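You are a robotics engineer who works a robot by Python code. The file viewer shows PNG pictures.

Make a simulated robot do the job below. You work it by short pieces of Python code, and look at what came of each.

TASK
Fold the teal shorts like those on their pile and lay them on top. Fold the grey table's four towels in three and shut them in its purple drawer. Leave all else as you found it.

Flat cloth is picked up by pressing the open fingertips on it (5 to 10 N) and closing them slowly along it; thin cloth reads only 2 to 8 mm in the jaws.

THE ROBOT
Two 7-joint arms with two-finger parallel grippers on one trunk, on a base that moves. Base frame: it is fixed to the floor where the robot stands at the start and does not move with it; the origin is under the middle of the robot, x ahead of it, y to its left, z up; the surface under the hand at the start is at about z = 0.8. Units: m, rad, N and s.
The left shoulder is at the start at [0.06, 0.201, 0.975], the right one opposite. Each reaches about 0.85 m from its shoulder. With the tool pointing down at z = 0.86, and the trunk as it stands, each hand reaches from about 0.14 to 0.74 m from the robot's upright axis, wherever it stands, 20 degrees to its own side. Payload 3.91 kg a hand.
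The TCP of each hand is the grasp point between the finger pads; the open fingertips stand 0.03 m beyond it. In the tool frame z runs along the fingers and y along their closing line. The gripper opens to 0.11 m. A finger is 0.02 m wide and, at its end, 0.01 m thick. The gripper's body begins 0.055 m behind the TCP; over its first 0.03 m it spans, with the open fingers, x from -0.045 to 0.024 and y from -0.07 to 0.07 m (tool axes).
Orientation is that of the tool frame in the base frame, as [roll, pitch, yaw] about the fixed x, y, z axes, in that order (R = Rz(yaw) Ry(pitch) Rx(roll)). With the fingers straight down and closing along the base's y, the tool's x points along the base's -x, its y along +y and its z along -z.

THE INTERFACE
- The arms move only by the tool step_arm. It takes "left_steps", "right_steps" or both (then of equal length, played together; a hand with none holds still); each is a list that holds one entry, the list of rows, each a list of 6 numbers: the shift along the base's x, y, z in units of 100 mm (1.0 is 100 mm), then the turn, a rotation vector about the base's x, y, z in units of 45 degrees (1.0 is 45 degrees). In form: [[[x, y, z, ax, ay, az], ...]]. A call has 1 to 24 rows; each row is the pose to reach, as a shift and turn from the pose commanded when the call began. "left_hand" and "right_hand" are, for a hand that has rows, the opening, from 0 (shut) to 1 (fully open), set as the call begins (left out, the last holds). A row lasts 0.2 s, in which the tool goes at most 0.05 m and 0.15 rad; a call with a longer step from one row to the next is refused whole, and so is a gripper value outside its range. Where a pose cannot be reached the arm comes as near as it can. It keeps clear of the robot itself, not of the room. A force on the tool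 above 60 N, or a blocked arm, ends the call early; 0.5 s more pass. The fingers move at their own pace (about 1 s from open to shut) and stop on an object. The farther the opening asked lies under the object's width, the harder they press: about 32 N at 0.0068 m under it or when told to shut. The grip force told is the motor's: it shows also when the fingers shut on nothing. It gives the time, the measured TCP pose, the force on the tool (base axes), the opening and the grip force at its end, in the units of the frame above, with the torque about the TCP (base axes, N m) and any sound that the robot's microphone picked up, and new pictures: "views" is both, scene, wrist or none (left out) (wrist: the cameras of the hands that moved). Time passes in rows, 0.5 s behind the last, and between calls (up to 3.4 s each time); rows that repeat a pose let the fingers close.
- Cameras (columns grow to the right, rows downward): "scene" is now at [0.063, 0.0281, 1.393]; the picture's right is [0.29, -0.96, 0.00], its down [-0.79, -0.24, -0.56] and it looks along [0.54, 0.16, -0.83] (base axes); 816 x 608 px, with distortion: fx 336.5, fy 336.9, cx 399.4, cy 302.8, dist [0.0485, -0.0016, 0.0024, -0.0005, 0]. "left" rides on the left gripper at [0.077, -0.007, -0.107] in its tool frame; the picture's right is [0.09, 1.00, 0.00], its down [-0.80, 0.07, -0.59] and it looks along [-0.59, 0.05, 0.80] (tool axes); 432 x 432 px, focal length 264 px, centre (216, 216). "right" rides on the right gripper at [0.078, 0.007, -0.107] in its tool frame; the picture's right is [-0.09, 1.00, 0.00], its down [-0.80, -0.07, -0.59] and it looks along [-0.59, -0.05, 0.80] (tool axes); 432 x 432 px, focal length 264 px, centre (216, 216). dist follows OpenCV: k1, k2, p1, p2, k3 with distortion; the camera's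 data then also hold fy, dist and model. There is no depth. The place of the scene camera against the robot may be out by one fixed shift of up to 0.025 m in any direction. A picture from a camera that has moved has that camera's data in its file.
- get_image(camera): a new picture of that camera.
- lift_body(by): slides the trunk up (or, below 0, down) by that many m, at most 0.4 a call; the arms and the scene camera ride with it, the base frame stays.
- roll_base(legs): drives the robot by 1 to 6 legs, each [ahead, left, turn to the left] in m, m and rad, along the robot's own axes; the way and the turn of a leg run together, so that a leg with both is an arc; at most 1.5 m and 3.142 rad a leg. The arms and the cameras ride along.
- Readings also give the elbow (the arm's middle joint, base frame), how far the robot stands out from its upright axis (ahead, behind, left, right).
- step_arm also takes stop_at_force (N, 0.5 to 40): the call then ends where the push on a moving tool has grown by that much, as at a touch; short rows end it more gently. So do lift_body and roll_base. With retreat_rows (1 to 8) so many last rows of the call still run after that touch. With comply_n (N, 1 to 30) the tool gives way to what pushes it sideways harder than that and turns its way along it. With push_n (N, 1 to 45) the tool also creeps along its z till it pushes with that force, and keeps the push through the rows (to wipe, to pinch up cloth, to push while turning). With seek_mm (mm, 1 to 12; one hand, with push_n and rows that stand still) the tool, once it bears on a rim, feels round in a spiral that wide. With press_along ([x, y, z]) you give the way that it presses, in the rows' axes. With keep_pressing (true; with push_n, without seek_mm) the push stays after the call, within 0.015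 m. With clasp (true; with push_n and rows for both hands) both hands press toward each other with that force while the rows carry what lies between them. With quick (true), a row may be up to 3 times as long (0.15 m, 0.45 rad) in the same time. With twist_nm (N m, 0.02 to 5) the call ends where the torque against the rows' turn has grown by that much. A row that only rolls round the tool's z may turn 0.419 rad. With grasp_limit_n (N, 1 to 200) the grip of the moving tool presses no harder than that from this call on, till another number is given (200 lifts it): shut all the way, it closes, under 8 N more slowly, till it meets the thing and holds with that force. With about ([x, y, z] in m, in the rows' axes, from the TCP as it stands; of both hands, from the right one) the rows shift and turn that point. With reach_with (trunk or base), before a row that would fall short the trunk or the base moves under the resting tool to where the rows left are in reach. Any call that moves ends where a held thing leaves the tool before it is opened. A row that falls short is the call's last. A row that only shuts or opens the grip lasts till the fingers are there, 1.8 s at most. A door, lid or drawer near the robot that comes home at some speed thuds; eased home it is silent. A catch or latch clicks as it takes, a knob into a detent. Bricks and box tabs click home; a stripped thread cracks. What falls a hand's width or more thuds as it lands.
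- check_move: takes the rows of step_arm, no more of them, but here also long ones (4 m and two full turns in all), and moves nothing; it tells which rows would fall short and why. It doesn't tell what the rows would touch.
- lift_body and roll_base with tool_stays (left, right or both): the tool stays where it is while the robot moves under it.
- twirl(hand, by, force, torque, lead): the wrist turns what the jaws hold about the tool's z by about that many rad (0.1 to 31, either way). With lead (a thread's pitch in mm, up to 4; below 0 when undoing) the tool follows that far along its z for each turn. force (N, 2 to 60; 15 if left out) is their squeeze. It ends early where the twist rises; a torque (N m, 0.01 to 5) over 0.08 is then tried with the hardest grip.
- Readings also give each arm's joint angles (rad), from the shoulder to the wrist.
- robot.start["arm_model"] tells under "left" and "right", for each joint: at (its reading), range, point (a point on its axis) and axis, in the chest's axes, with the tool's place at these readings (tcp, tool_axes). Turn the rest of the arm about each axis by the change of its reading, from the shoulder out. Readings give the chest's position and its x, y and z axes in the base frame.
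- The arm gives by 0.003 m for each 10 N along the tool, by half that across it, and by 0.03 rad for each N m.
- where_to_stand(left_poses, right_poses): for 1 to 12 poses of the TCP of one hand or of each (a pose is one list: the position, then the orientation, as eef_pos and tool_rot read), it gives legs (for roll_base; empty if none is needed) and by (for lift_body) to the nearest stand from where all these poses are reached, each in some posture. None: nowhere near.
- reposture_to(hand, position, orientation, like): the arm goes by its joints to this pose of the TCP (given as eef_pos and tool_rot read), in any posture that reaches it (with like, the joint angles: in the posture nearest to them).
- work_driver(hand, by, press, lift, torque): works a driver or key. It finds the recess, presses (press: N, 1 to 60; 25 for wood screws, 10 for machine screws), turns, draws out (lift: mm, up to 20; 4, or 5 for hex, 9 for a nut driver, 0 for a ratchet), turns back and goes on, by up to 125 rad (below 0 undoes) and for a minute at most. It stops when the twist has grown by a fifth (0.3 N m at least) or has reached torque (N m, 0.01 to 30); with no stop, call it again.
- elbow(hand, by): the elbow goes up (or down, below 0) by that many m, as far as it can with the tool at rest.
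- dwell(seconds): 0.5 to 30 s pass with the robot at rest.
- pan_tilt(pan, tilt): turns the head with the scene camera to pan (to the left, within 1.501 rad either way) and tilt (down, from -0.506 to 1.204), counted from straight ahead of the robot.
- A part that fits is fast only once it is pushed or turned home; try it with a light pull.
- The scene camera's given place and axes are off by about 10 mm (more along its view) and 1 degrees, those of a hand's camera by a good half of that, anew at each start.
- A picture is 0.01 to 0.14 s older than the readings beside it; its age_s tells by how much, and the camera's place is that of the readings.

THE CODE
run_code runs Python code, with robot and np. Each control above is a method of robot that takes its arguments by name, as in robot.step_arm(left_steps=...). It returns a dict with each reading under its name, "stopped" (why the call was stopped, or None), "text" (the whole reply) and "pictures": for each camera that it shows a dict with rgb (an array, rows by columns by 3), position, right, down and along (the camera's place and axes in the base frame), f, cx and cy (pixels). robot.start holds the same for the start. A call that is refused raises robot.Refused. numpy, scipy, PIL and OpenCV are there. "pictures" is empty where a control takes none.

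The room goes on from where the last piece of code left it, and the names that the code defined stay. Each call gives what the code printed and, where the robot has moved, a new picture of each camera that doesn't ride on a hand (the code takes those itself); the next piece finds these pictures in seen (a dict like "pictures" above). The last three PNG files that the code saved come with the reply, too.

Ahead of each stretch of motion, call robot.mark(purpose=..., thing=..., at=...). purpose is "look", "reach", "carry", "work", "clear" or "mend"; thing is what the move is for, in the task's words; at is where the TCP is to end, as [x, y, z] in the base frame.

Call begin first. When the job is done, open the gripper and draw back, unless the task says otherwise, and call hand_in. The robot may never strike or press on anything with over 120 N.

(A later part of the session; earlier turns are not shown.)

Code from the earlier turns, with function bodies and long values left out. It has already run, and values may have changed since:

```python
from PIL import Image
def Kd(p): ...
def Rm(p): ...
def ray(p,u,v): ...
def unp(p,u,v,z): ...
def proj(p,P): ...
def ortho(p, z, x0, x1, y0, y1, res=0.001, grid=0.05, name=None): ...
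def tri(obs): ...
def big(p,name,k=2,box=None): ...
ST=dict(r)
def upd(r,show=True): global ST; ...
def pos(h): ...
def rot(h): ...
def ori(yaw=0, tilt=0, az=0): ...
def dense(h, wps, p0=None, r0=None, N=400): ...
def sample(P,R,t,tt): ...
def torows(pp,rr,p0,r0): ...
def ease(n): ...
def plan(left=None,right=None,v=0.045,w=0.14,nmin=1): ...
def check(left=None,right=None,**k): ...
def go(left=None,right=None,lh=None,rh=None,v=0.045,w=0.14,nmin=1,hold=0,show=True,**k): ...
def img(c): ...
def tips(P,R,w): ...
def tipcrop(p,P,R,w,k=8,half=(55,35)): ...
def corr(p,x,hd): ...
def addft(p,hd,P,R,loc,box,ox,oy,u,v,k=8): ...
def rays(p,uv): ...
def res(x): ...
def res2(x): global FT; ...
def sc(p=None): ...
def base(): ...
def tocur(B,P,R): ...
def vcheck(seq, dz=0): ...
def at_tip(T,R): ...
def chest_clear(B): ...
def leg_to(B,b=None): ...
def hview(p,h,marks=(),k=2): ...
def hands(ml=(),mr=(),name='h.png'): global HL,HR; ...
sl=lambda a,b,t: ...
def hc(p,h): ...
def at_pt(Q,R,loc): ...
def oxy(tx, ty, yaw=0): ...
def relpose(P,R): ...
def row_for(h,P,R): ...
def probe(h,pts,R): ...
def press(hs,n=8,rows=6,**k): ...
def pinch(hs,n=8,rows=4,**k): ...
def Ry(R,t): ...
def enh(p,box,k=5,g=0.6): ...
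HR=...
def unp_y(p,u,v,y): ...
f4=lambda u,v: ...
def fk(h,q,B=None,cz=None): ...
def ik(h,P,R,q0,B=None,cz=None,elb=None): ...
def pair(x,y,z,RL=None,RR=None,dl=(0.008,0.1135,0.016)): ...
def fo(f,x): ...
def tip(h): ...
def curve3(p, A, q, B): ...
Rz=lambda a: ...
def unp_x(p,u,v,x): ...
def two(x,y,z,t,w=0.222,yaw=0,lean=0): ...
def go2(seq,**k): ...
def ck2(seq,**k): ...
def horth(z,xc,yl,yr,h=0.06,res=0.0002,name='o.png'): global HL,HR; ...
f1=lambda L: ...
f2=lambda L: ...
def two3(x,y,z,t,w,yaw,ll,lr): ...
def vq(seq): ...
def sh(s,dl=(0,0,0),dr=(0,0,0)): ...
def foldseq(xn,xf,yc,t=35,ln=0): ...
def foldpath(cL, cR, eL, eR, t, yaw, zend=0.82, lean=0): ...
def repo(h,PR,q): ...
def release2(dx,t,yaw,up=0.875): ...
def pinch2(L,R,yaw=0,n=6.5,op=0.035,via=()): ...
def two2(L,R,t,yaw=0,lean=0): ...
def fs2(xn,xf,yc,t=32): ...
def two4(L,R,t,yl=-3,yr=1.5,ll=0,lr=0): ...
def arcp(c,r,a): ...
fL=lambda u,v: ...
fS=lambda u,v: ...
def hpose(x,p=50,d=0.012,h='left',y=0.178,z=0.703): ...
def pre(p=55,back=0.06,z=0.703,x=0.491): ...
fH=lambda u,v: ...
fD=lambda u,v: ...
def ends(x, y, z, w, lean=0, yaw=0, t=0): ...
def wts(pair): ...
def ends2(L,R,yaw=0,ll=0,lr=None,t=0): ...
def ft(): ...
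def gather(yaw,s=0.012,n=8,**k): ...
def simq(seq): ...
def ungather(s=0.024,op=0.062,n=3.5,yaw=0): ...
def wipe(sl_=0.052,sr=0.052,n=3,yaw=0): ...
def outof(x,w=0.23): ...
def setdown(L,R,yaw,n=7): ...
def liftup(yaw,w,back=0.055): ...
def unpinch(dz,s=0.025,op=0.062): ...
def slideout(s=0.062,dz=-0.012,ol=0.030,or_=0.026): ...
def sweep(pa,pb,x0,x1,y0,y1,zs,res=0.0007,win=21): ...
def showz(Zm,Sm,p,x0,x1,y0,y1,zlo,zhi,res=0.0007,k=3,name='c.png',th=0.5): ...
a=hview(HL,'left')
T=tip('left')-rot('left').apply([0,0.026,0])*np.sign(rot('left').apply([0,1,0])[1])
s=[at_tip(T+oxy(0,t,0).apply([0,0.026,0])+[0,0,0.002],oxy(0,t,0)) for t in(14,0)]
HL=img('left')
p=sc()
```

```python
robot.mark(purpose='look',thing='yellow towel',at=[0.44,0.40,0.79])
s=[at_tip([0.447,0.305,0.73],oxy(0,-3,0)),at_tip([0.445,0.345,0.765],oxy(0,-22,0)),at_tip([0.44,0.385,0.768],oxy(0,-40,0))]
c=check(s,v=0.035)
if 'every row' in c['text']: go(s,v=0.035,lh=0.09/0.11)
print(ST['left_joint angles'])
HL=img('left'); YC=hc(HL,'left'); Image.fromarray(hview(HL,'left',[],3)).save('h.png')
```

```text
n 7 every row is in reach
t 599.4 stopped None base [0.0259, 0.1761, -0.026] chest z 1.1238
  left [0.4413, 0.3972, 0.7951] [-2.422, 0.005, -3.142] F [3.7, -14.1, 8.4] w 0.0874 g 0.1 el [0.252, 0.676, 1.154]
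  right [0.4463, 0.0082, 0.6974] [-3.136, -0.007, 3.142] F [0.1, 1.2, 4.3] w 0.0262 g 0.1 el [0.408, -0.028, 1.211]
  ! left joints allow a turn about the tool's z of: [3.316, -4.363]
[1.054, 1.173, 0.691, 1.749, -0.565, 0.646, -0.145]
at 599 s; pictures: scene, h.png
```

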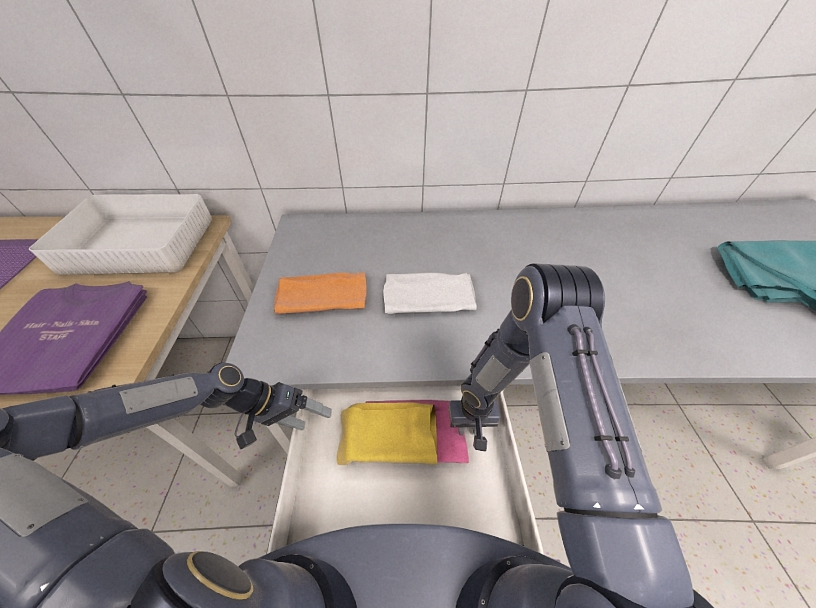

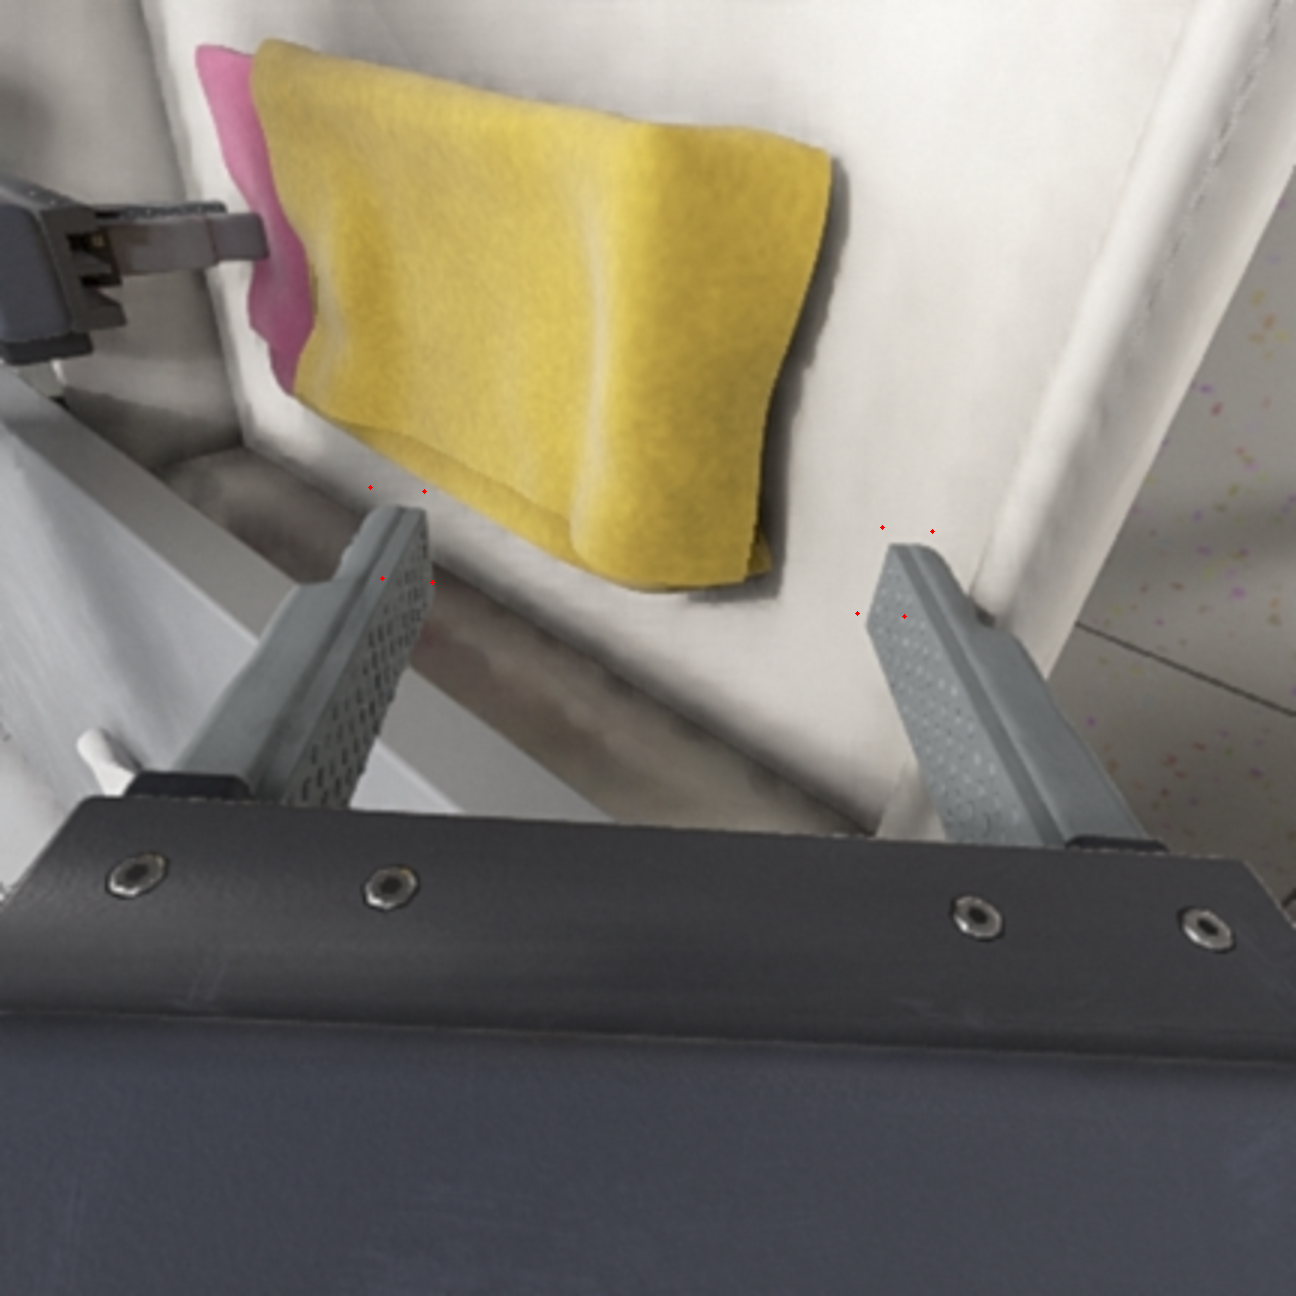

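```python
robot.mark(purpose='mend',thing='yellow towel',at=[0.44,0.39,0.81])
upd(robot.step_arm(left_steps=[[[0,-0.17,0.08,0,0,0],[0,-0.22,0.12,0,0,0]]],left_hand=0.06/0.11))
HL=img('left'); YD=hc(HL,'left')
p=sc(); ortho(p,0.68,0.3,0.6,-0.05,0.42,0.0004,0.05,'c.png');
for nm,(u,v) in(('near corner',(830,155)),('mid',(772,390)),('far top flap',(745,580)),('far inner',(770,570))):
    print(nm,[np.round(unp(YC,u/3,v/3,z),3) for z in(0.661,0.667)])
Image.fromarray(hview(HL,'left',[],3)).save('h.png')
```

```text
t 600.4 stopped None base [0.0258, 0.1766, -0.026] chest z 1.1236
  left [0.4401, 0.3841, 0.8029] [-2.438, -0.003, -3.142] F [0.3, 0.6, 0.5] w 0.0602 g 0.1 el [0.262, 0.669, 1.167]
  right [0.4464, 0.0091, 0.6976] [-3.133, -0.007, -3.14] F [-0.2, 0.1, 4.0] w 0.0259 g 0.1 el [0.408, -0.027, 1.211]
  ! left joints allow a turn about the tool's z of: [3.316, -4.363]
near corner [array([0.376, 0.335, 0.661]), array([0.376, 0.338, 0.667])]
mid [array([0.44 , 0.329, 0.661]), array([0.438, 0.333, 0.667])]
far top flap [array([0.508, 0.332, 0.661]), array([0.504, 0.335, 0.667])]
far inner [array([0.5  , 0.341, 0.661]), array([0.496, 0.344, 0.667])]
at 600 s; pictures: scene, c.png, h.png
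```

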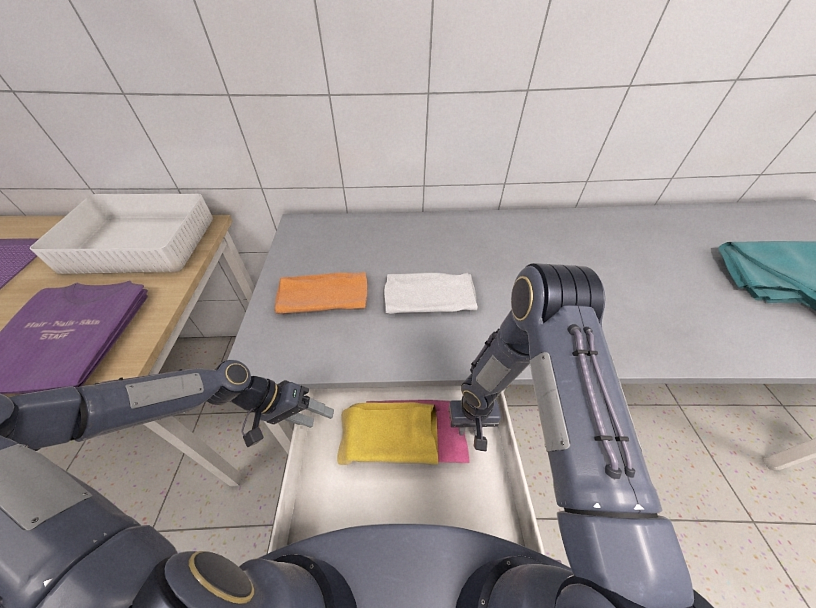

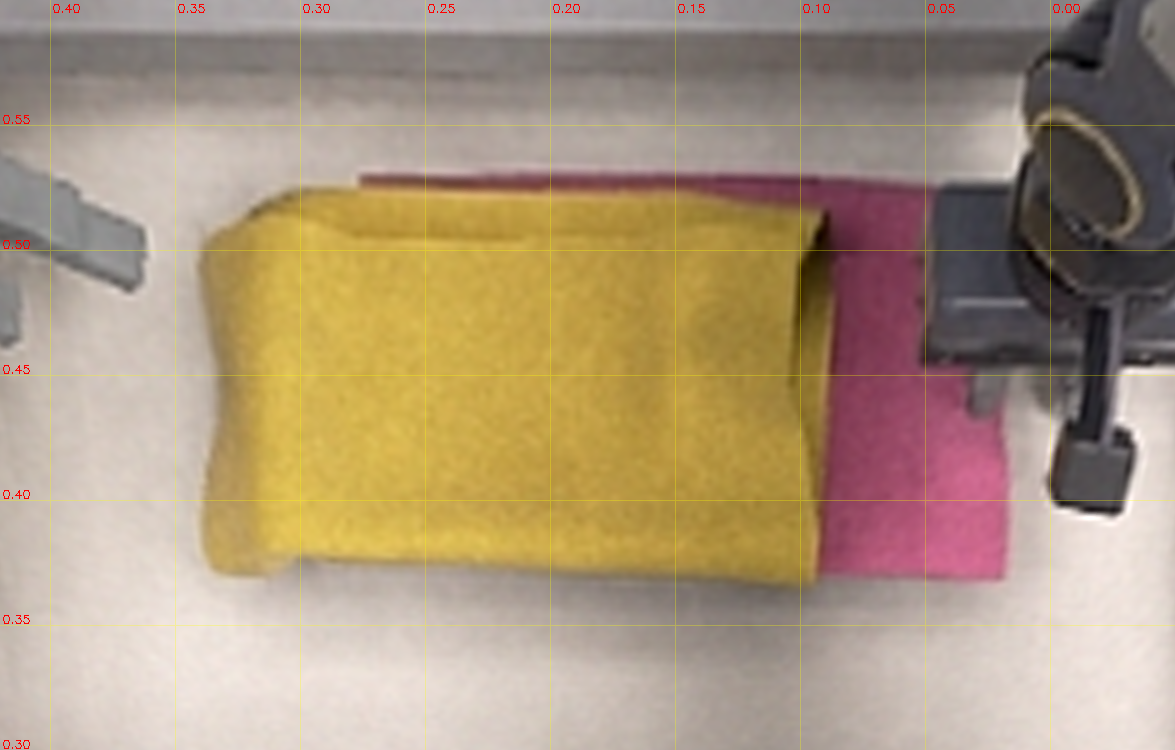

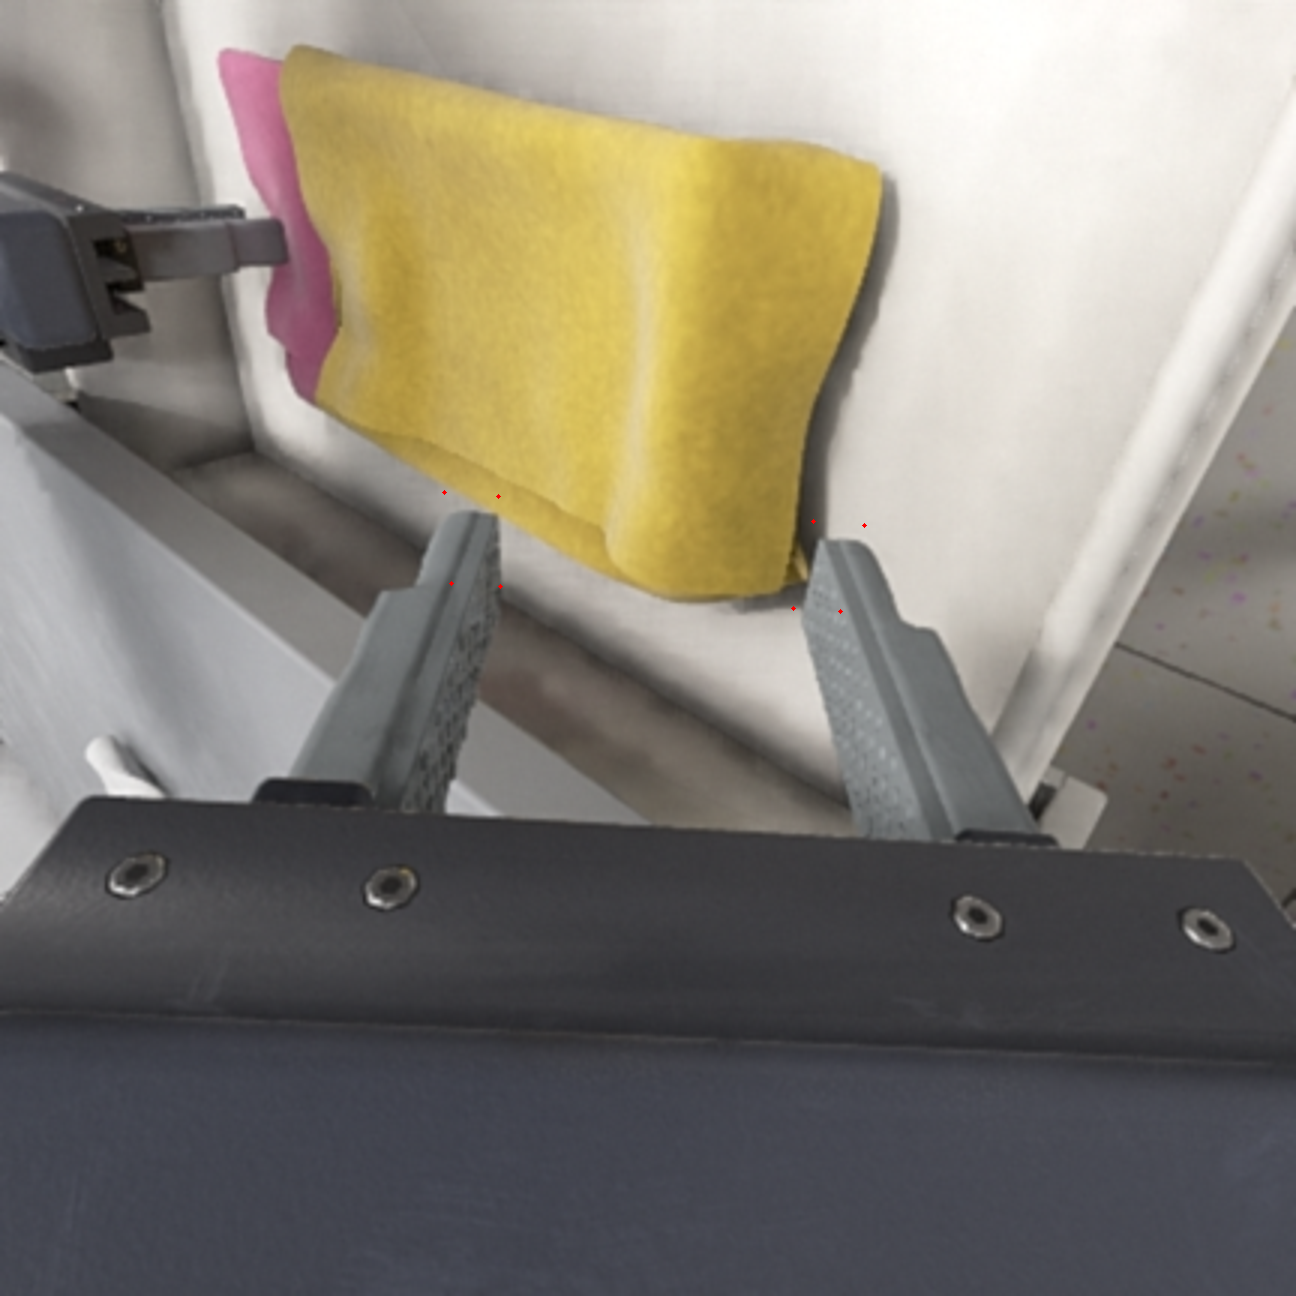

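```python
robot.mark(purpose='mend',thing='yellow towel',at=[0.447,0.31,0.70])
sL=[at_tip([0.445,0.352,0.745],oxy(0,-15,0)),at_tip([0.447,0.345,0.703],oxy(0,0,0))]
sR=[at_tip([0.446,0.03,0.725],oxy(0,0,0)),at_tip([0.455,0.10,0.728],oxy(0,0,0))]
c=check(sL,sR,v=0.03)
go(sL,sR,lh=0,rh=0,v=0.03,show=False)
go([at_tip([0.447,0.322,0.697],ori(0)),at_tip([0.447,0.311,0.69],ori(0)),at_tip([0.447,0.309,0.675],ori(0))],v=0.012)
print(tip('left'),ST['left_joint angles'])
hands(); p=sc(); big(p,'s.png',8,(310,380,480,480))
```

```text
n 8 every row is in reach
t 603.9 stopped None base [0.0258, 0.1764, -0.026] chest z 1.1236
  left [0.4472, 0.3087, 0.7057] [3.138, -0.004, 3.142] F [-0.4, 0.7, 2.0] w 0.0 g 22.6 el [0.412, 0.343, 1.22]
  right [0.4549, 0.0998, 0.7567] [-3.142, -0.002, -3.14] F [0.0, 0.4, -0.3] w 0.0 g 25.3 el [0.388, 0.024, 1.259]
  ! left joints allow a turn about the tool's z of: [4.363, -3.84]
[0.44707996 0.30880773 0.67570043] [-0.19, 1.332, -0.257, 1.74, -0.695, 0.159, 0.836]
at 604 s; pictures: scene, h.png, s.png
```

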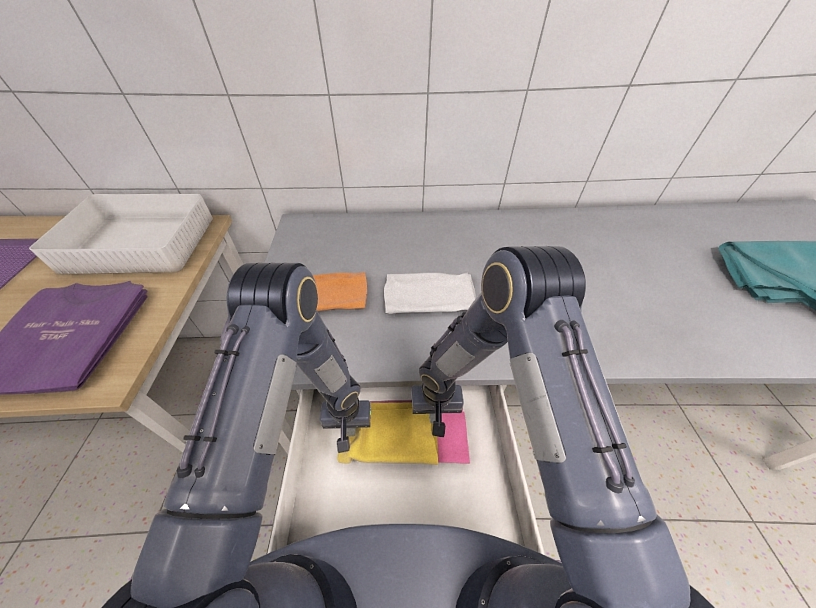

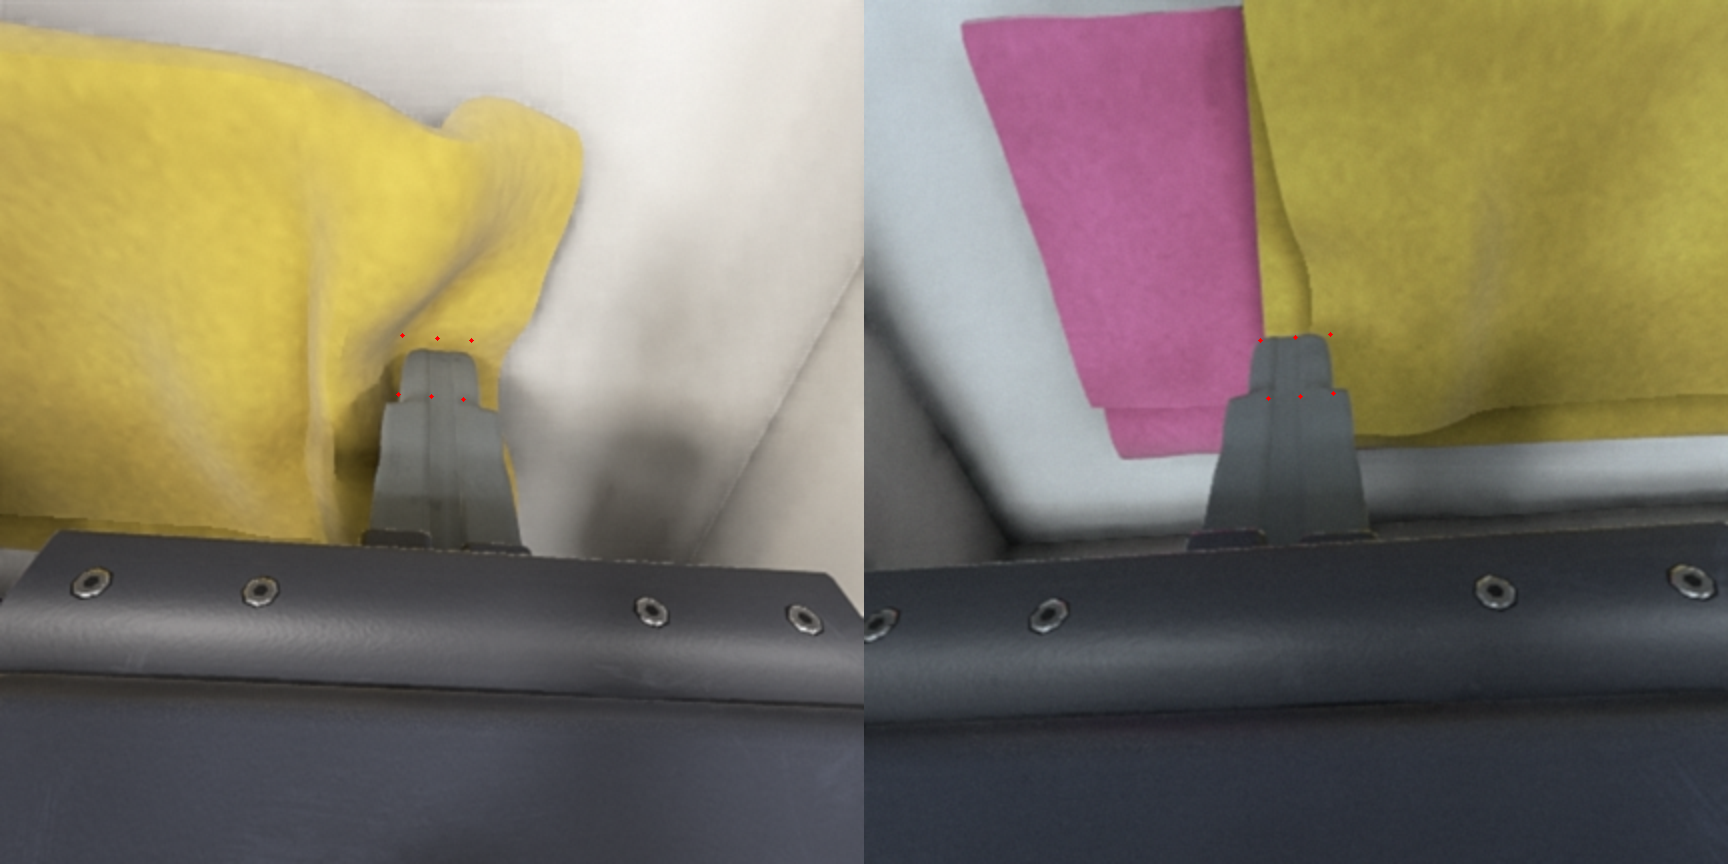

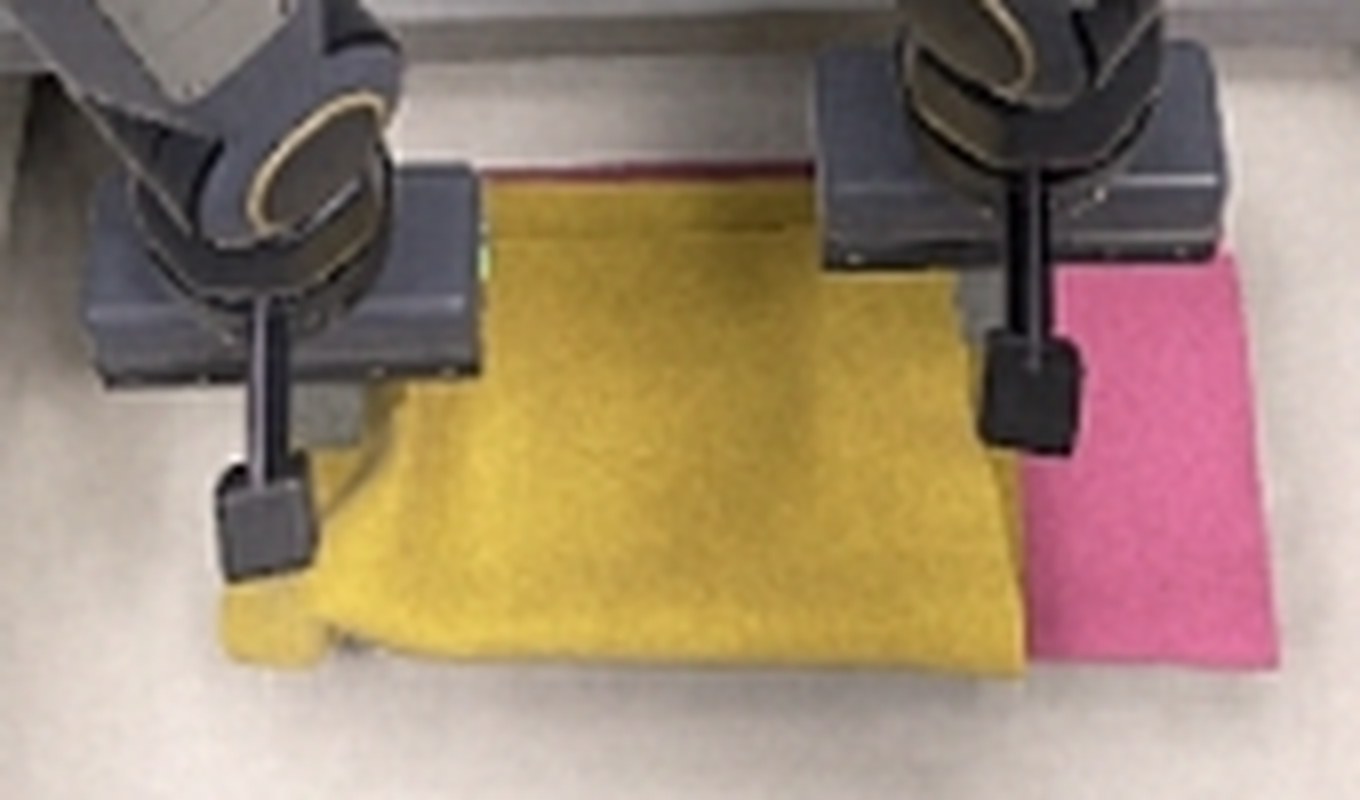

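```python
go(None,[at_tip([0.452,0.117,0.715],ori(0)),at_tip([0.45,0.117,0.686],ori(0))],v=0.02,show=False)
fr=[0,0,0,0.08,0.25,0.5,0.75,0.93,1]
r=upd(robot.step_arm(left_steps=[[[0,0.38*f,0,0,0,0] for f in fr]],right_steps=[[[0,-0.1*f,0,0,0,0] for f in fr]],push_n=5,press_along=[0,0,-1]))
print(tip('left'),tip('right'))
hands(); p=sc(); big(p,'s.png',8,(310,380,480,480))
```

```text
t 607.4 stopped None base [0.0258, 0.1764, -0.026] chest z 1.1236
  left [0.4474, 0.347, 0.7013] [3.138, -0.004, 3.142] F [-0.6, 0.6, 1.7] w 0.0 g 22.0 el [0.416, 0.374, 1.217]
  right [0.4495, 0.1086, 0.7104] [3.14, 0.005, -3.138] F [0.0, 2.2, 2.4] w 0.0 g 24.9 el [0.398, 0.049, 1.219]
  ! left joints allow a turn about the tool's z of: [4.189, -4.014]
  ! right joints allow a turn about the tool's z of: [3.665, -4.363]
[0.44727996 0.34710773 0.67130043] [0.44964983 0.10864832 0.68040041]
at 607 s; pictures: scene, h.png, s.png
```

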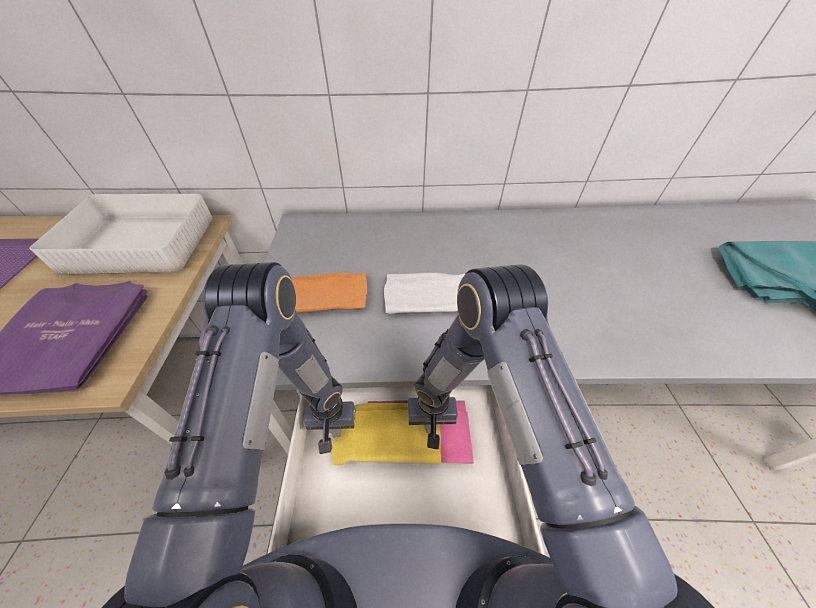

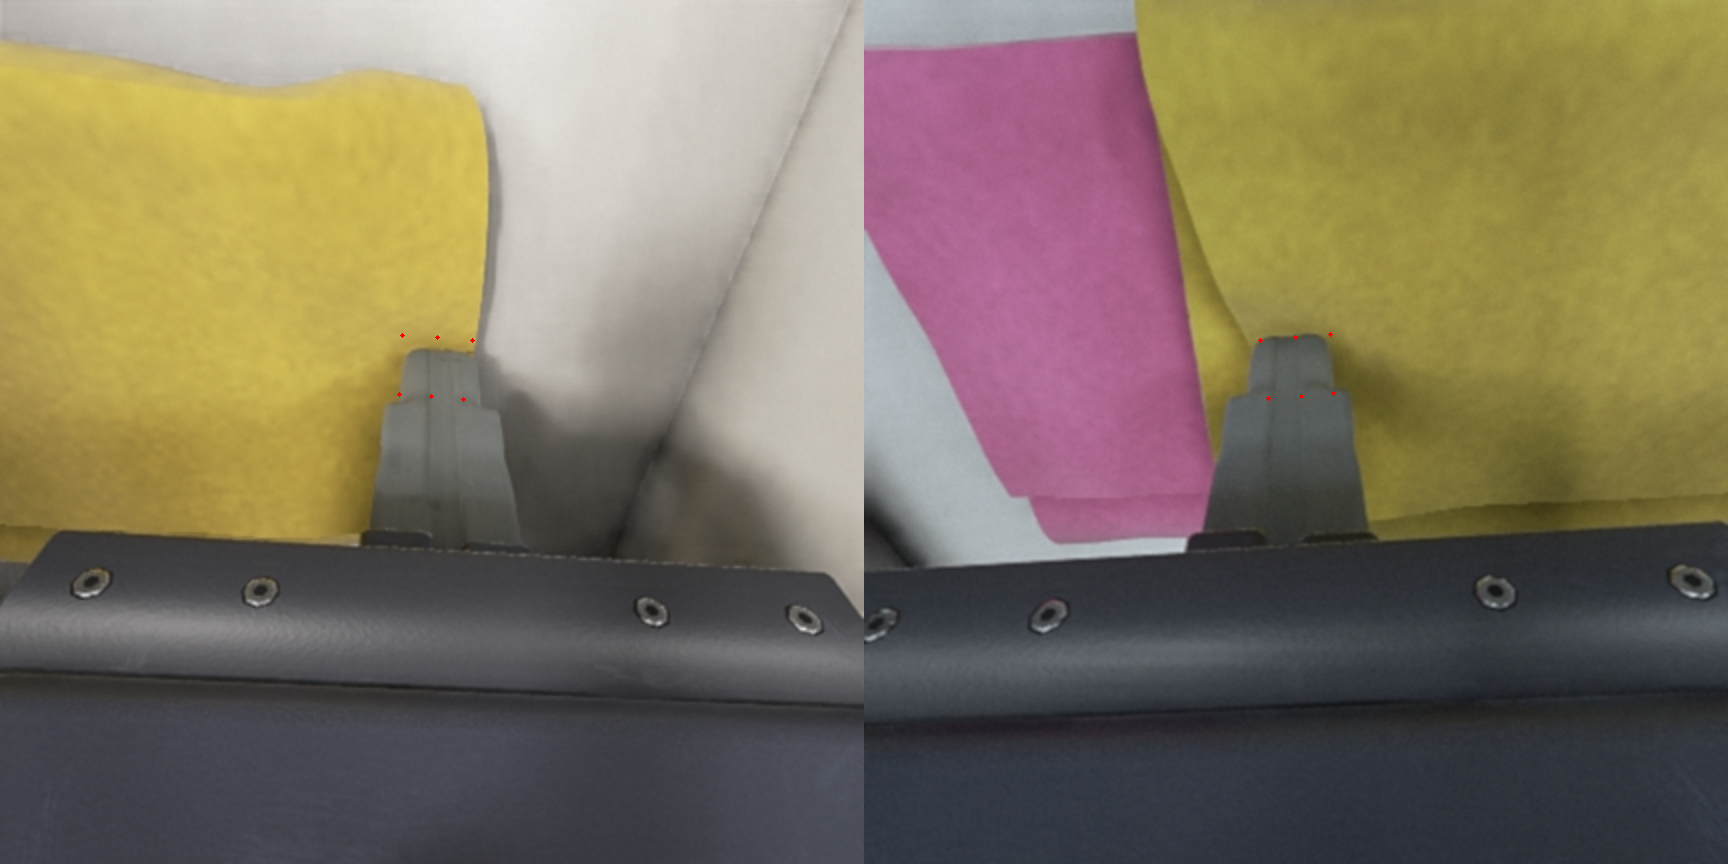

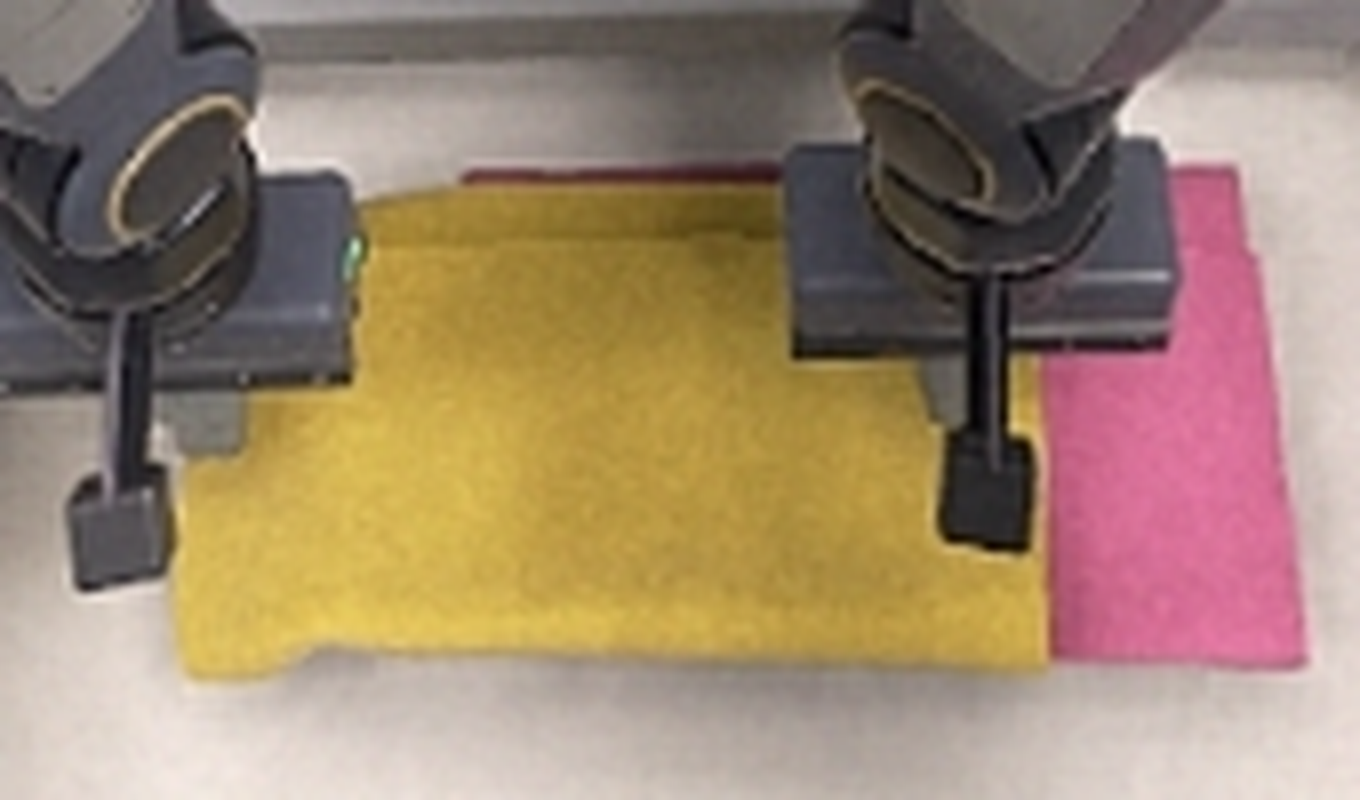

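```python
robot.mark(purpose='clear',thing='yellow towel',at=[0.63,0.29,0.915])
s=[ends2([0.447,0.347,0.705],[0.449,0.107,0.712]),ends2([0.445,0.335,0.76],[0.445,0.085,0.76])]
go2(s,v=0.03)
hands(); YA=hc(HL,'left'); YAr=hc(HR,'right'); p=sc(); ortho(p,0.68,0.3,0.6,-0.05,0.42,0.0004,0.05,'c.png');
```

```text
t 608.9 stopped None base [0.0258, 0.1764, -0.026] chest z 1.1235
  left [0.4449, 0.3346, 0.7901] [3.138, -0.002, 3.142] F [0.2, 1.2, 1.0] w 0.0 g 22.7 el [0.381, 0.389, 1.297]
  right [0.4452, 0.0836, 0.7892] [-3.142, -0.005, 3.135] F [-0.2, 0.3, -0.4] w 0.0 g 25.2 el [0.374, 0.008, 1.29]
  ! left joints allow a turn about the tool's z of: [4.189, -3.84]
  ! right joints allow a turn about the tool's z of: [3.665, -4.189]
at 609 s; pictures: scene, h.png, c.png
```

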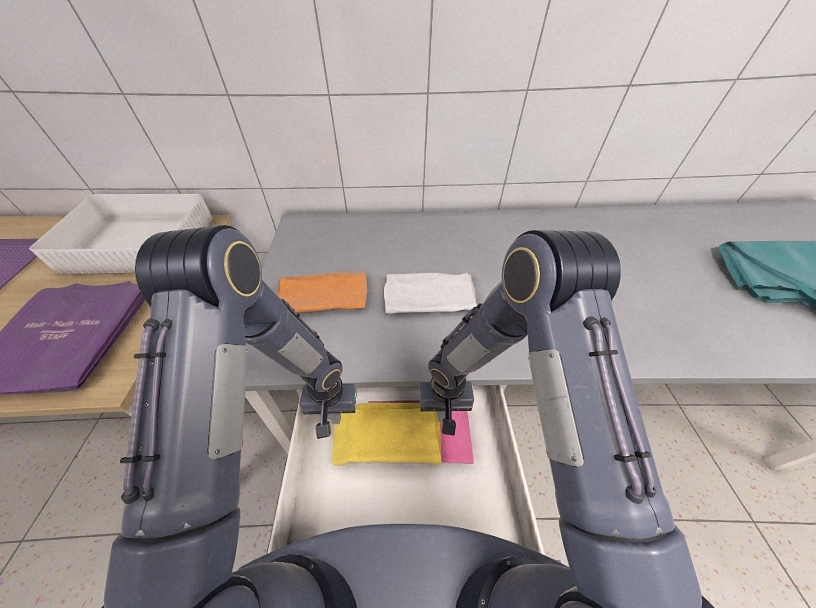

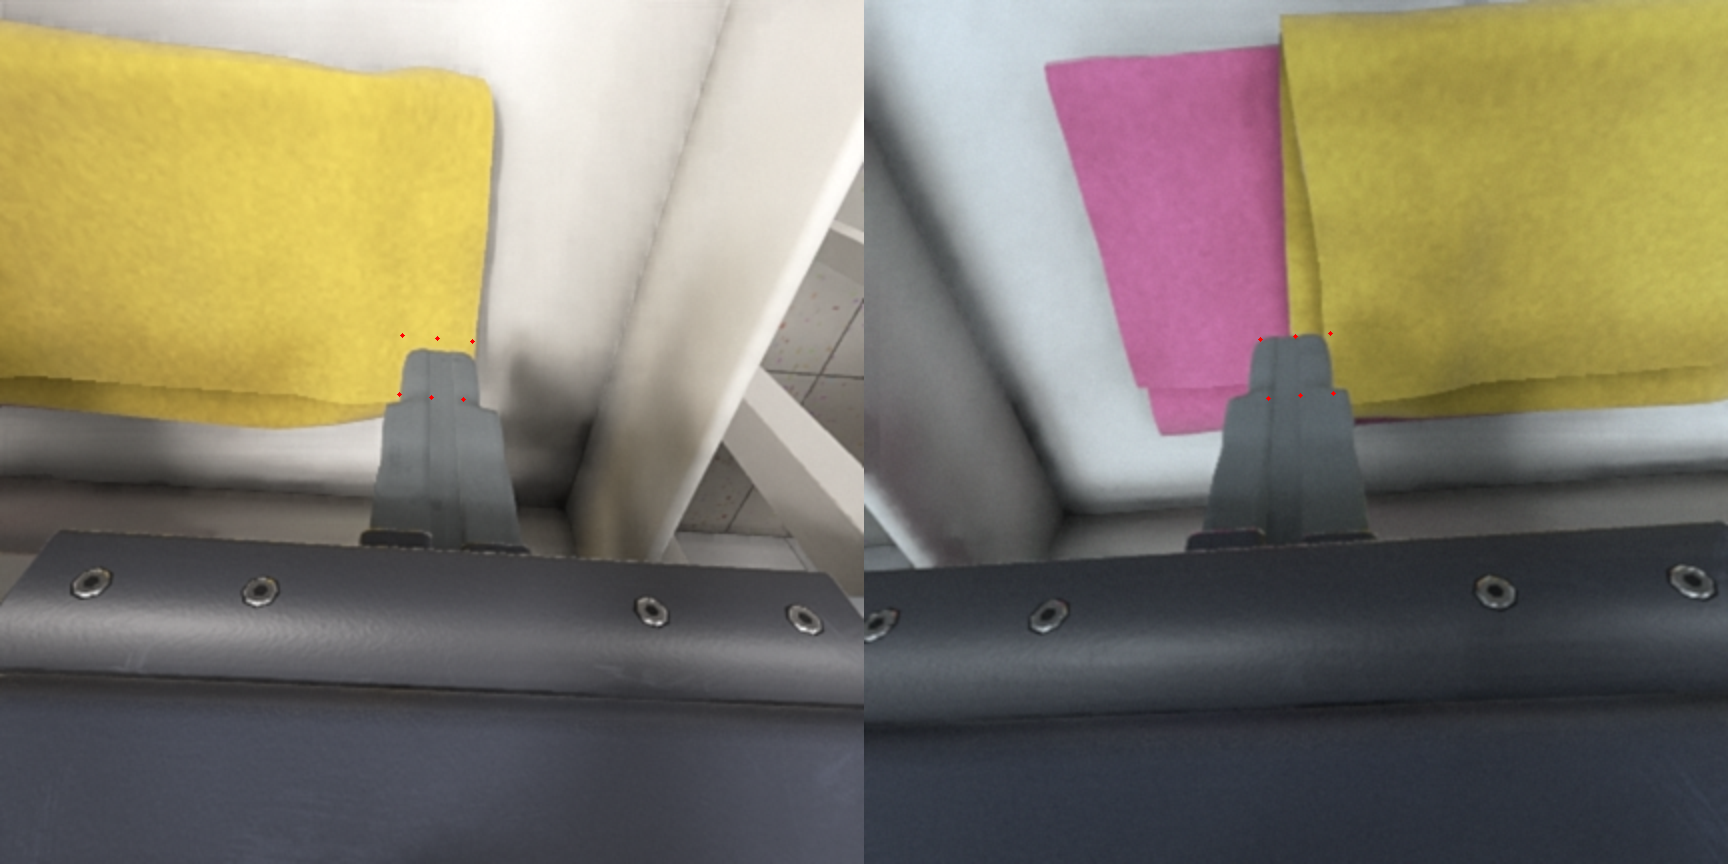

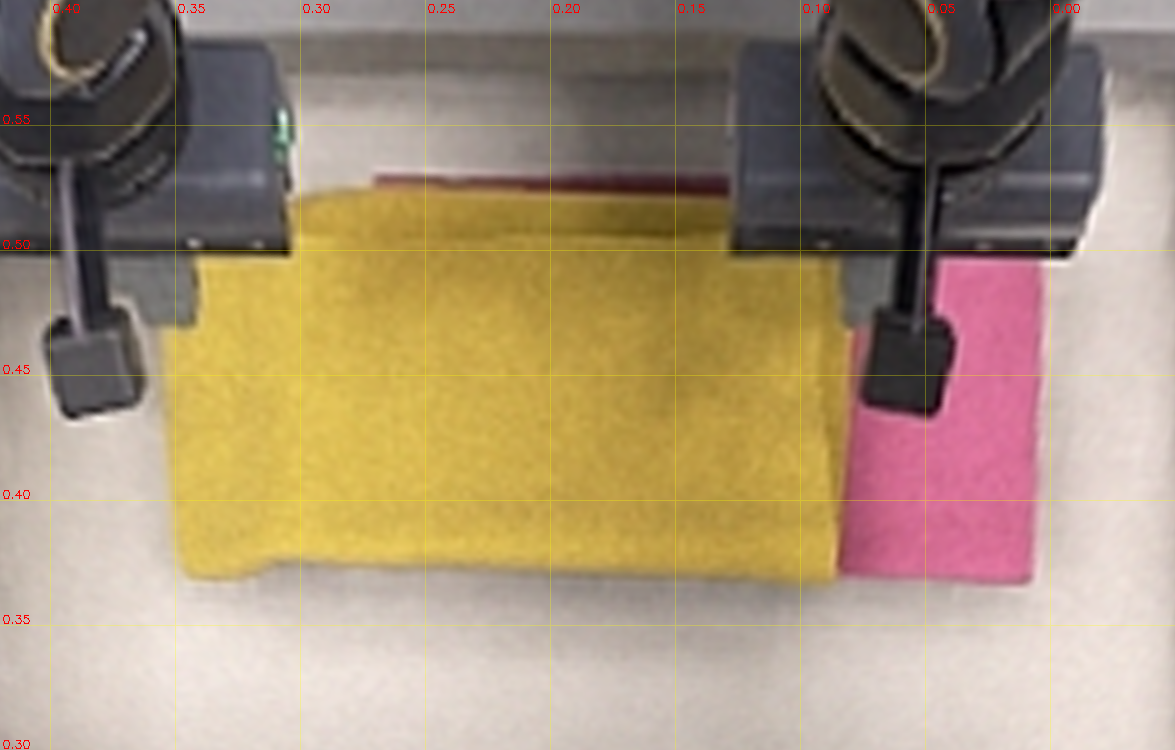

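```python
robot.mark(purpose='reach',thing='white towel',at=[0.815,0.18,0.84])
b=base(); hd=np.degrees(b[2])
def rel(x,z,w):
    e=b[:2]+Rz(hd).apply([x,0,0])[:2]; return ends(e[0],e[1],z,w,0,hd)
s=[ends(0.455,0.195,0.83,0.24),rel(0.50,0.875,0.23),rel(0.62,0.885,0.23)]
if ck2(s):
    go2(s,lh=0.06/0.11,rh=0.06/0.11,show=False)
    YF=sc(); ortho(YF,0.68,0.3,0.6,-0.05,0.42,0.0004,0.05,'c.png')
    r=upd(robot.roll_base(legs=[leg_to([0.165,0.09,0])]))
    E0=sc(r['pictures']['scene'])
    horth(0.813,0.815,0.2,-0.02,0.1,0.00025)
    ortho(E0,0.813,0.68,0.96,-0.11,0.29,0.0003,0.05,'s.png');
    print(ST['left_joint angles'],ST['right_joint angles'])
```

```text
n 9 every row is in reach
t 613.0 stopped None base [0.1737, 0.098, 0.003] chest z 1.1236
  left [0.791, 0.2034, 0.9143] [-3.138, 0.003, -3.14] F [0.1, 0.6, 1.1] w 0.0602 g 0.0 el [0.534, 0.312, 1.27]
  right [0.7914, -0.0259, 0.9141] [3.142, 0.002, -3.136] F [-0.3, 0.5, -0.2] w 0.0598 g 0.1 el [0.535, -0.128, 1.273]
[-0.117, 1.134, 0.08, 1.044, -0.478, 1.066, 0.405] [-0.101, 1.119, 0.065, 1.058, -0.469, 1.059, 0.379]
at 613 s; pictures: scene, c.png, o.png, s.png
```

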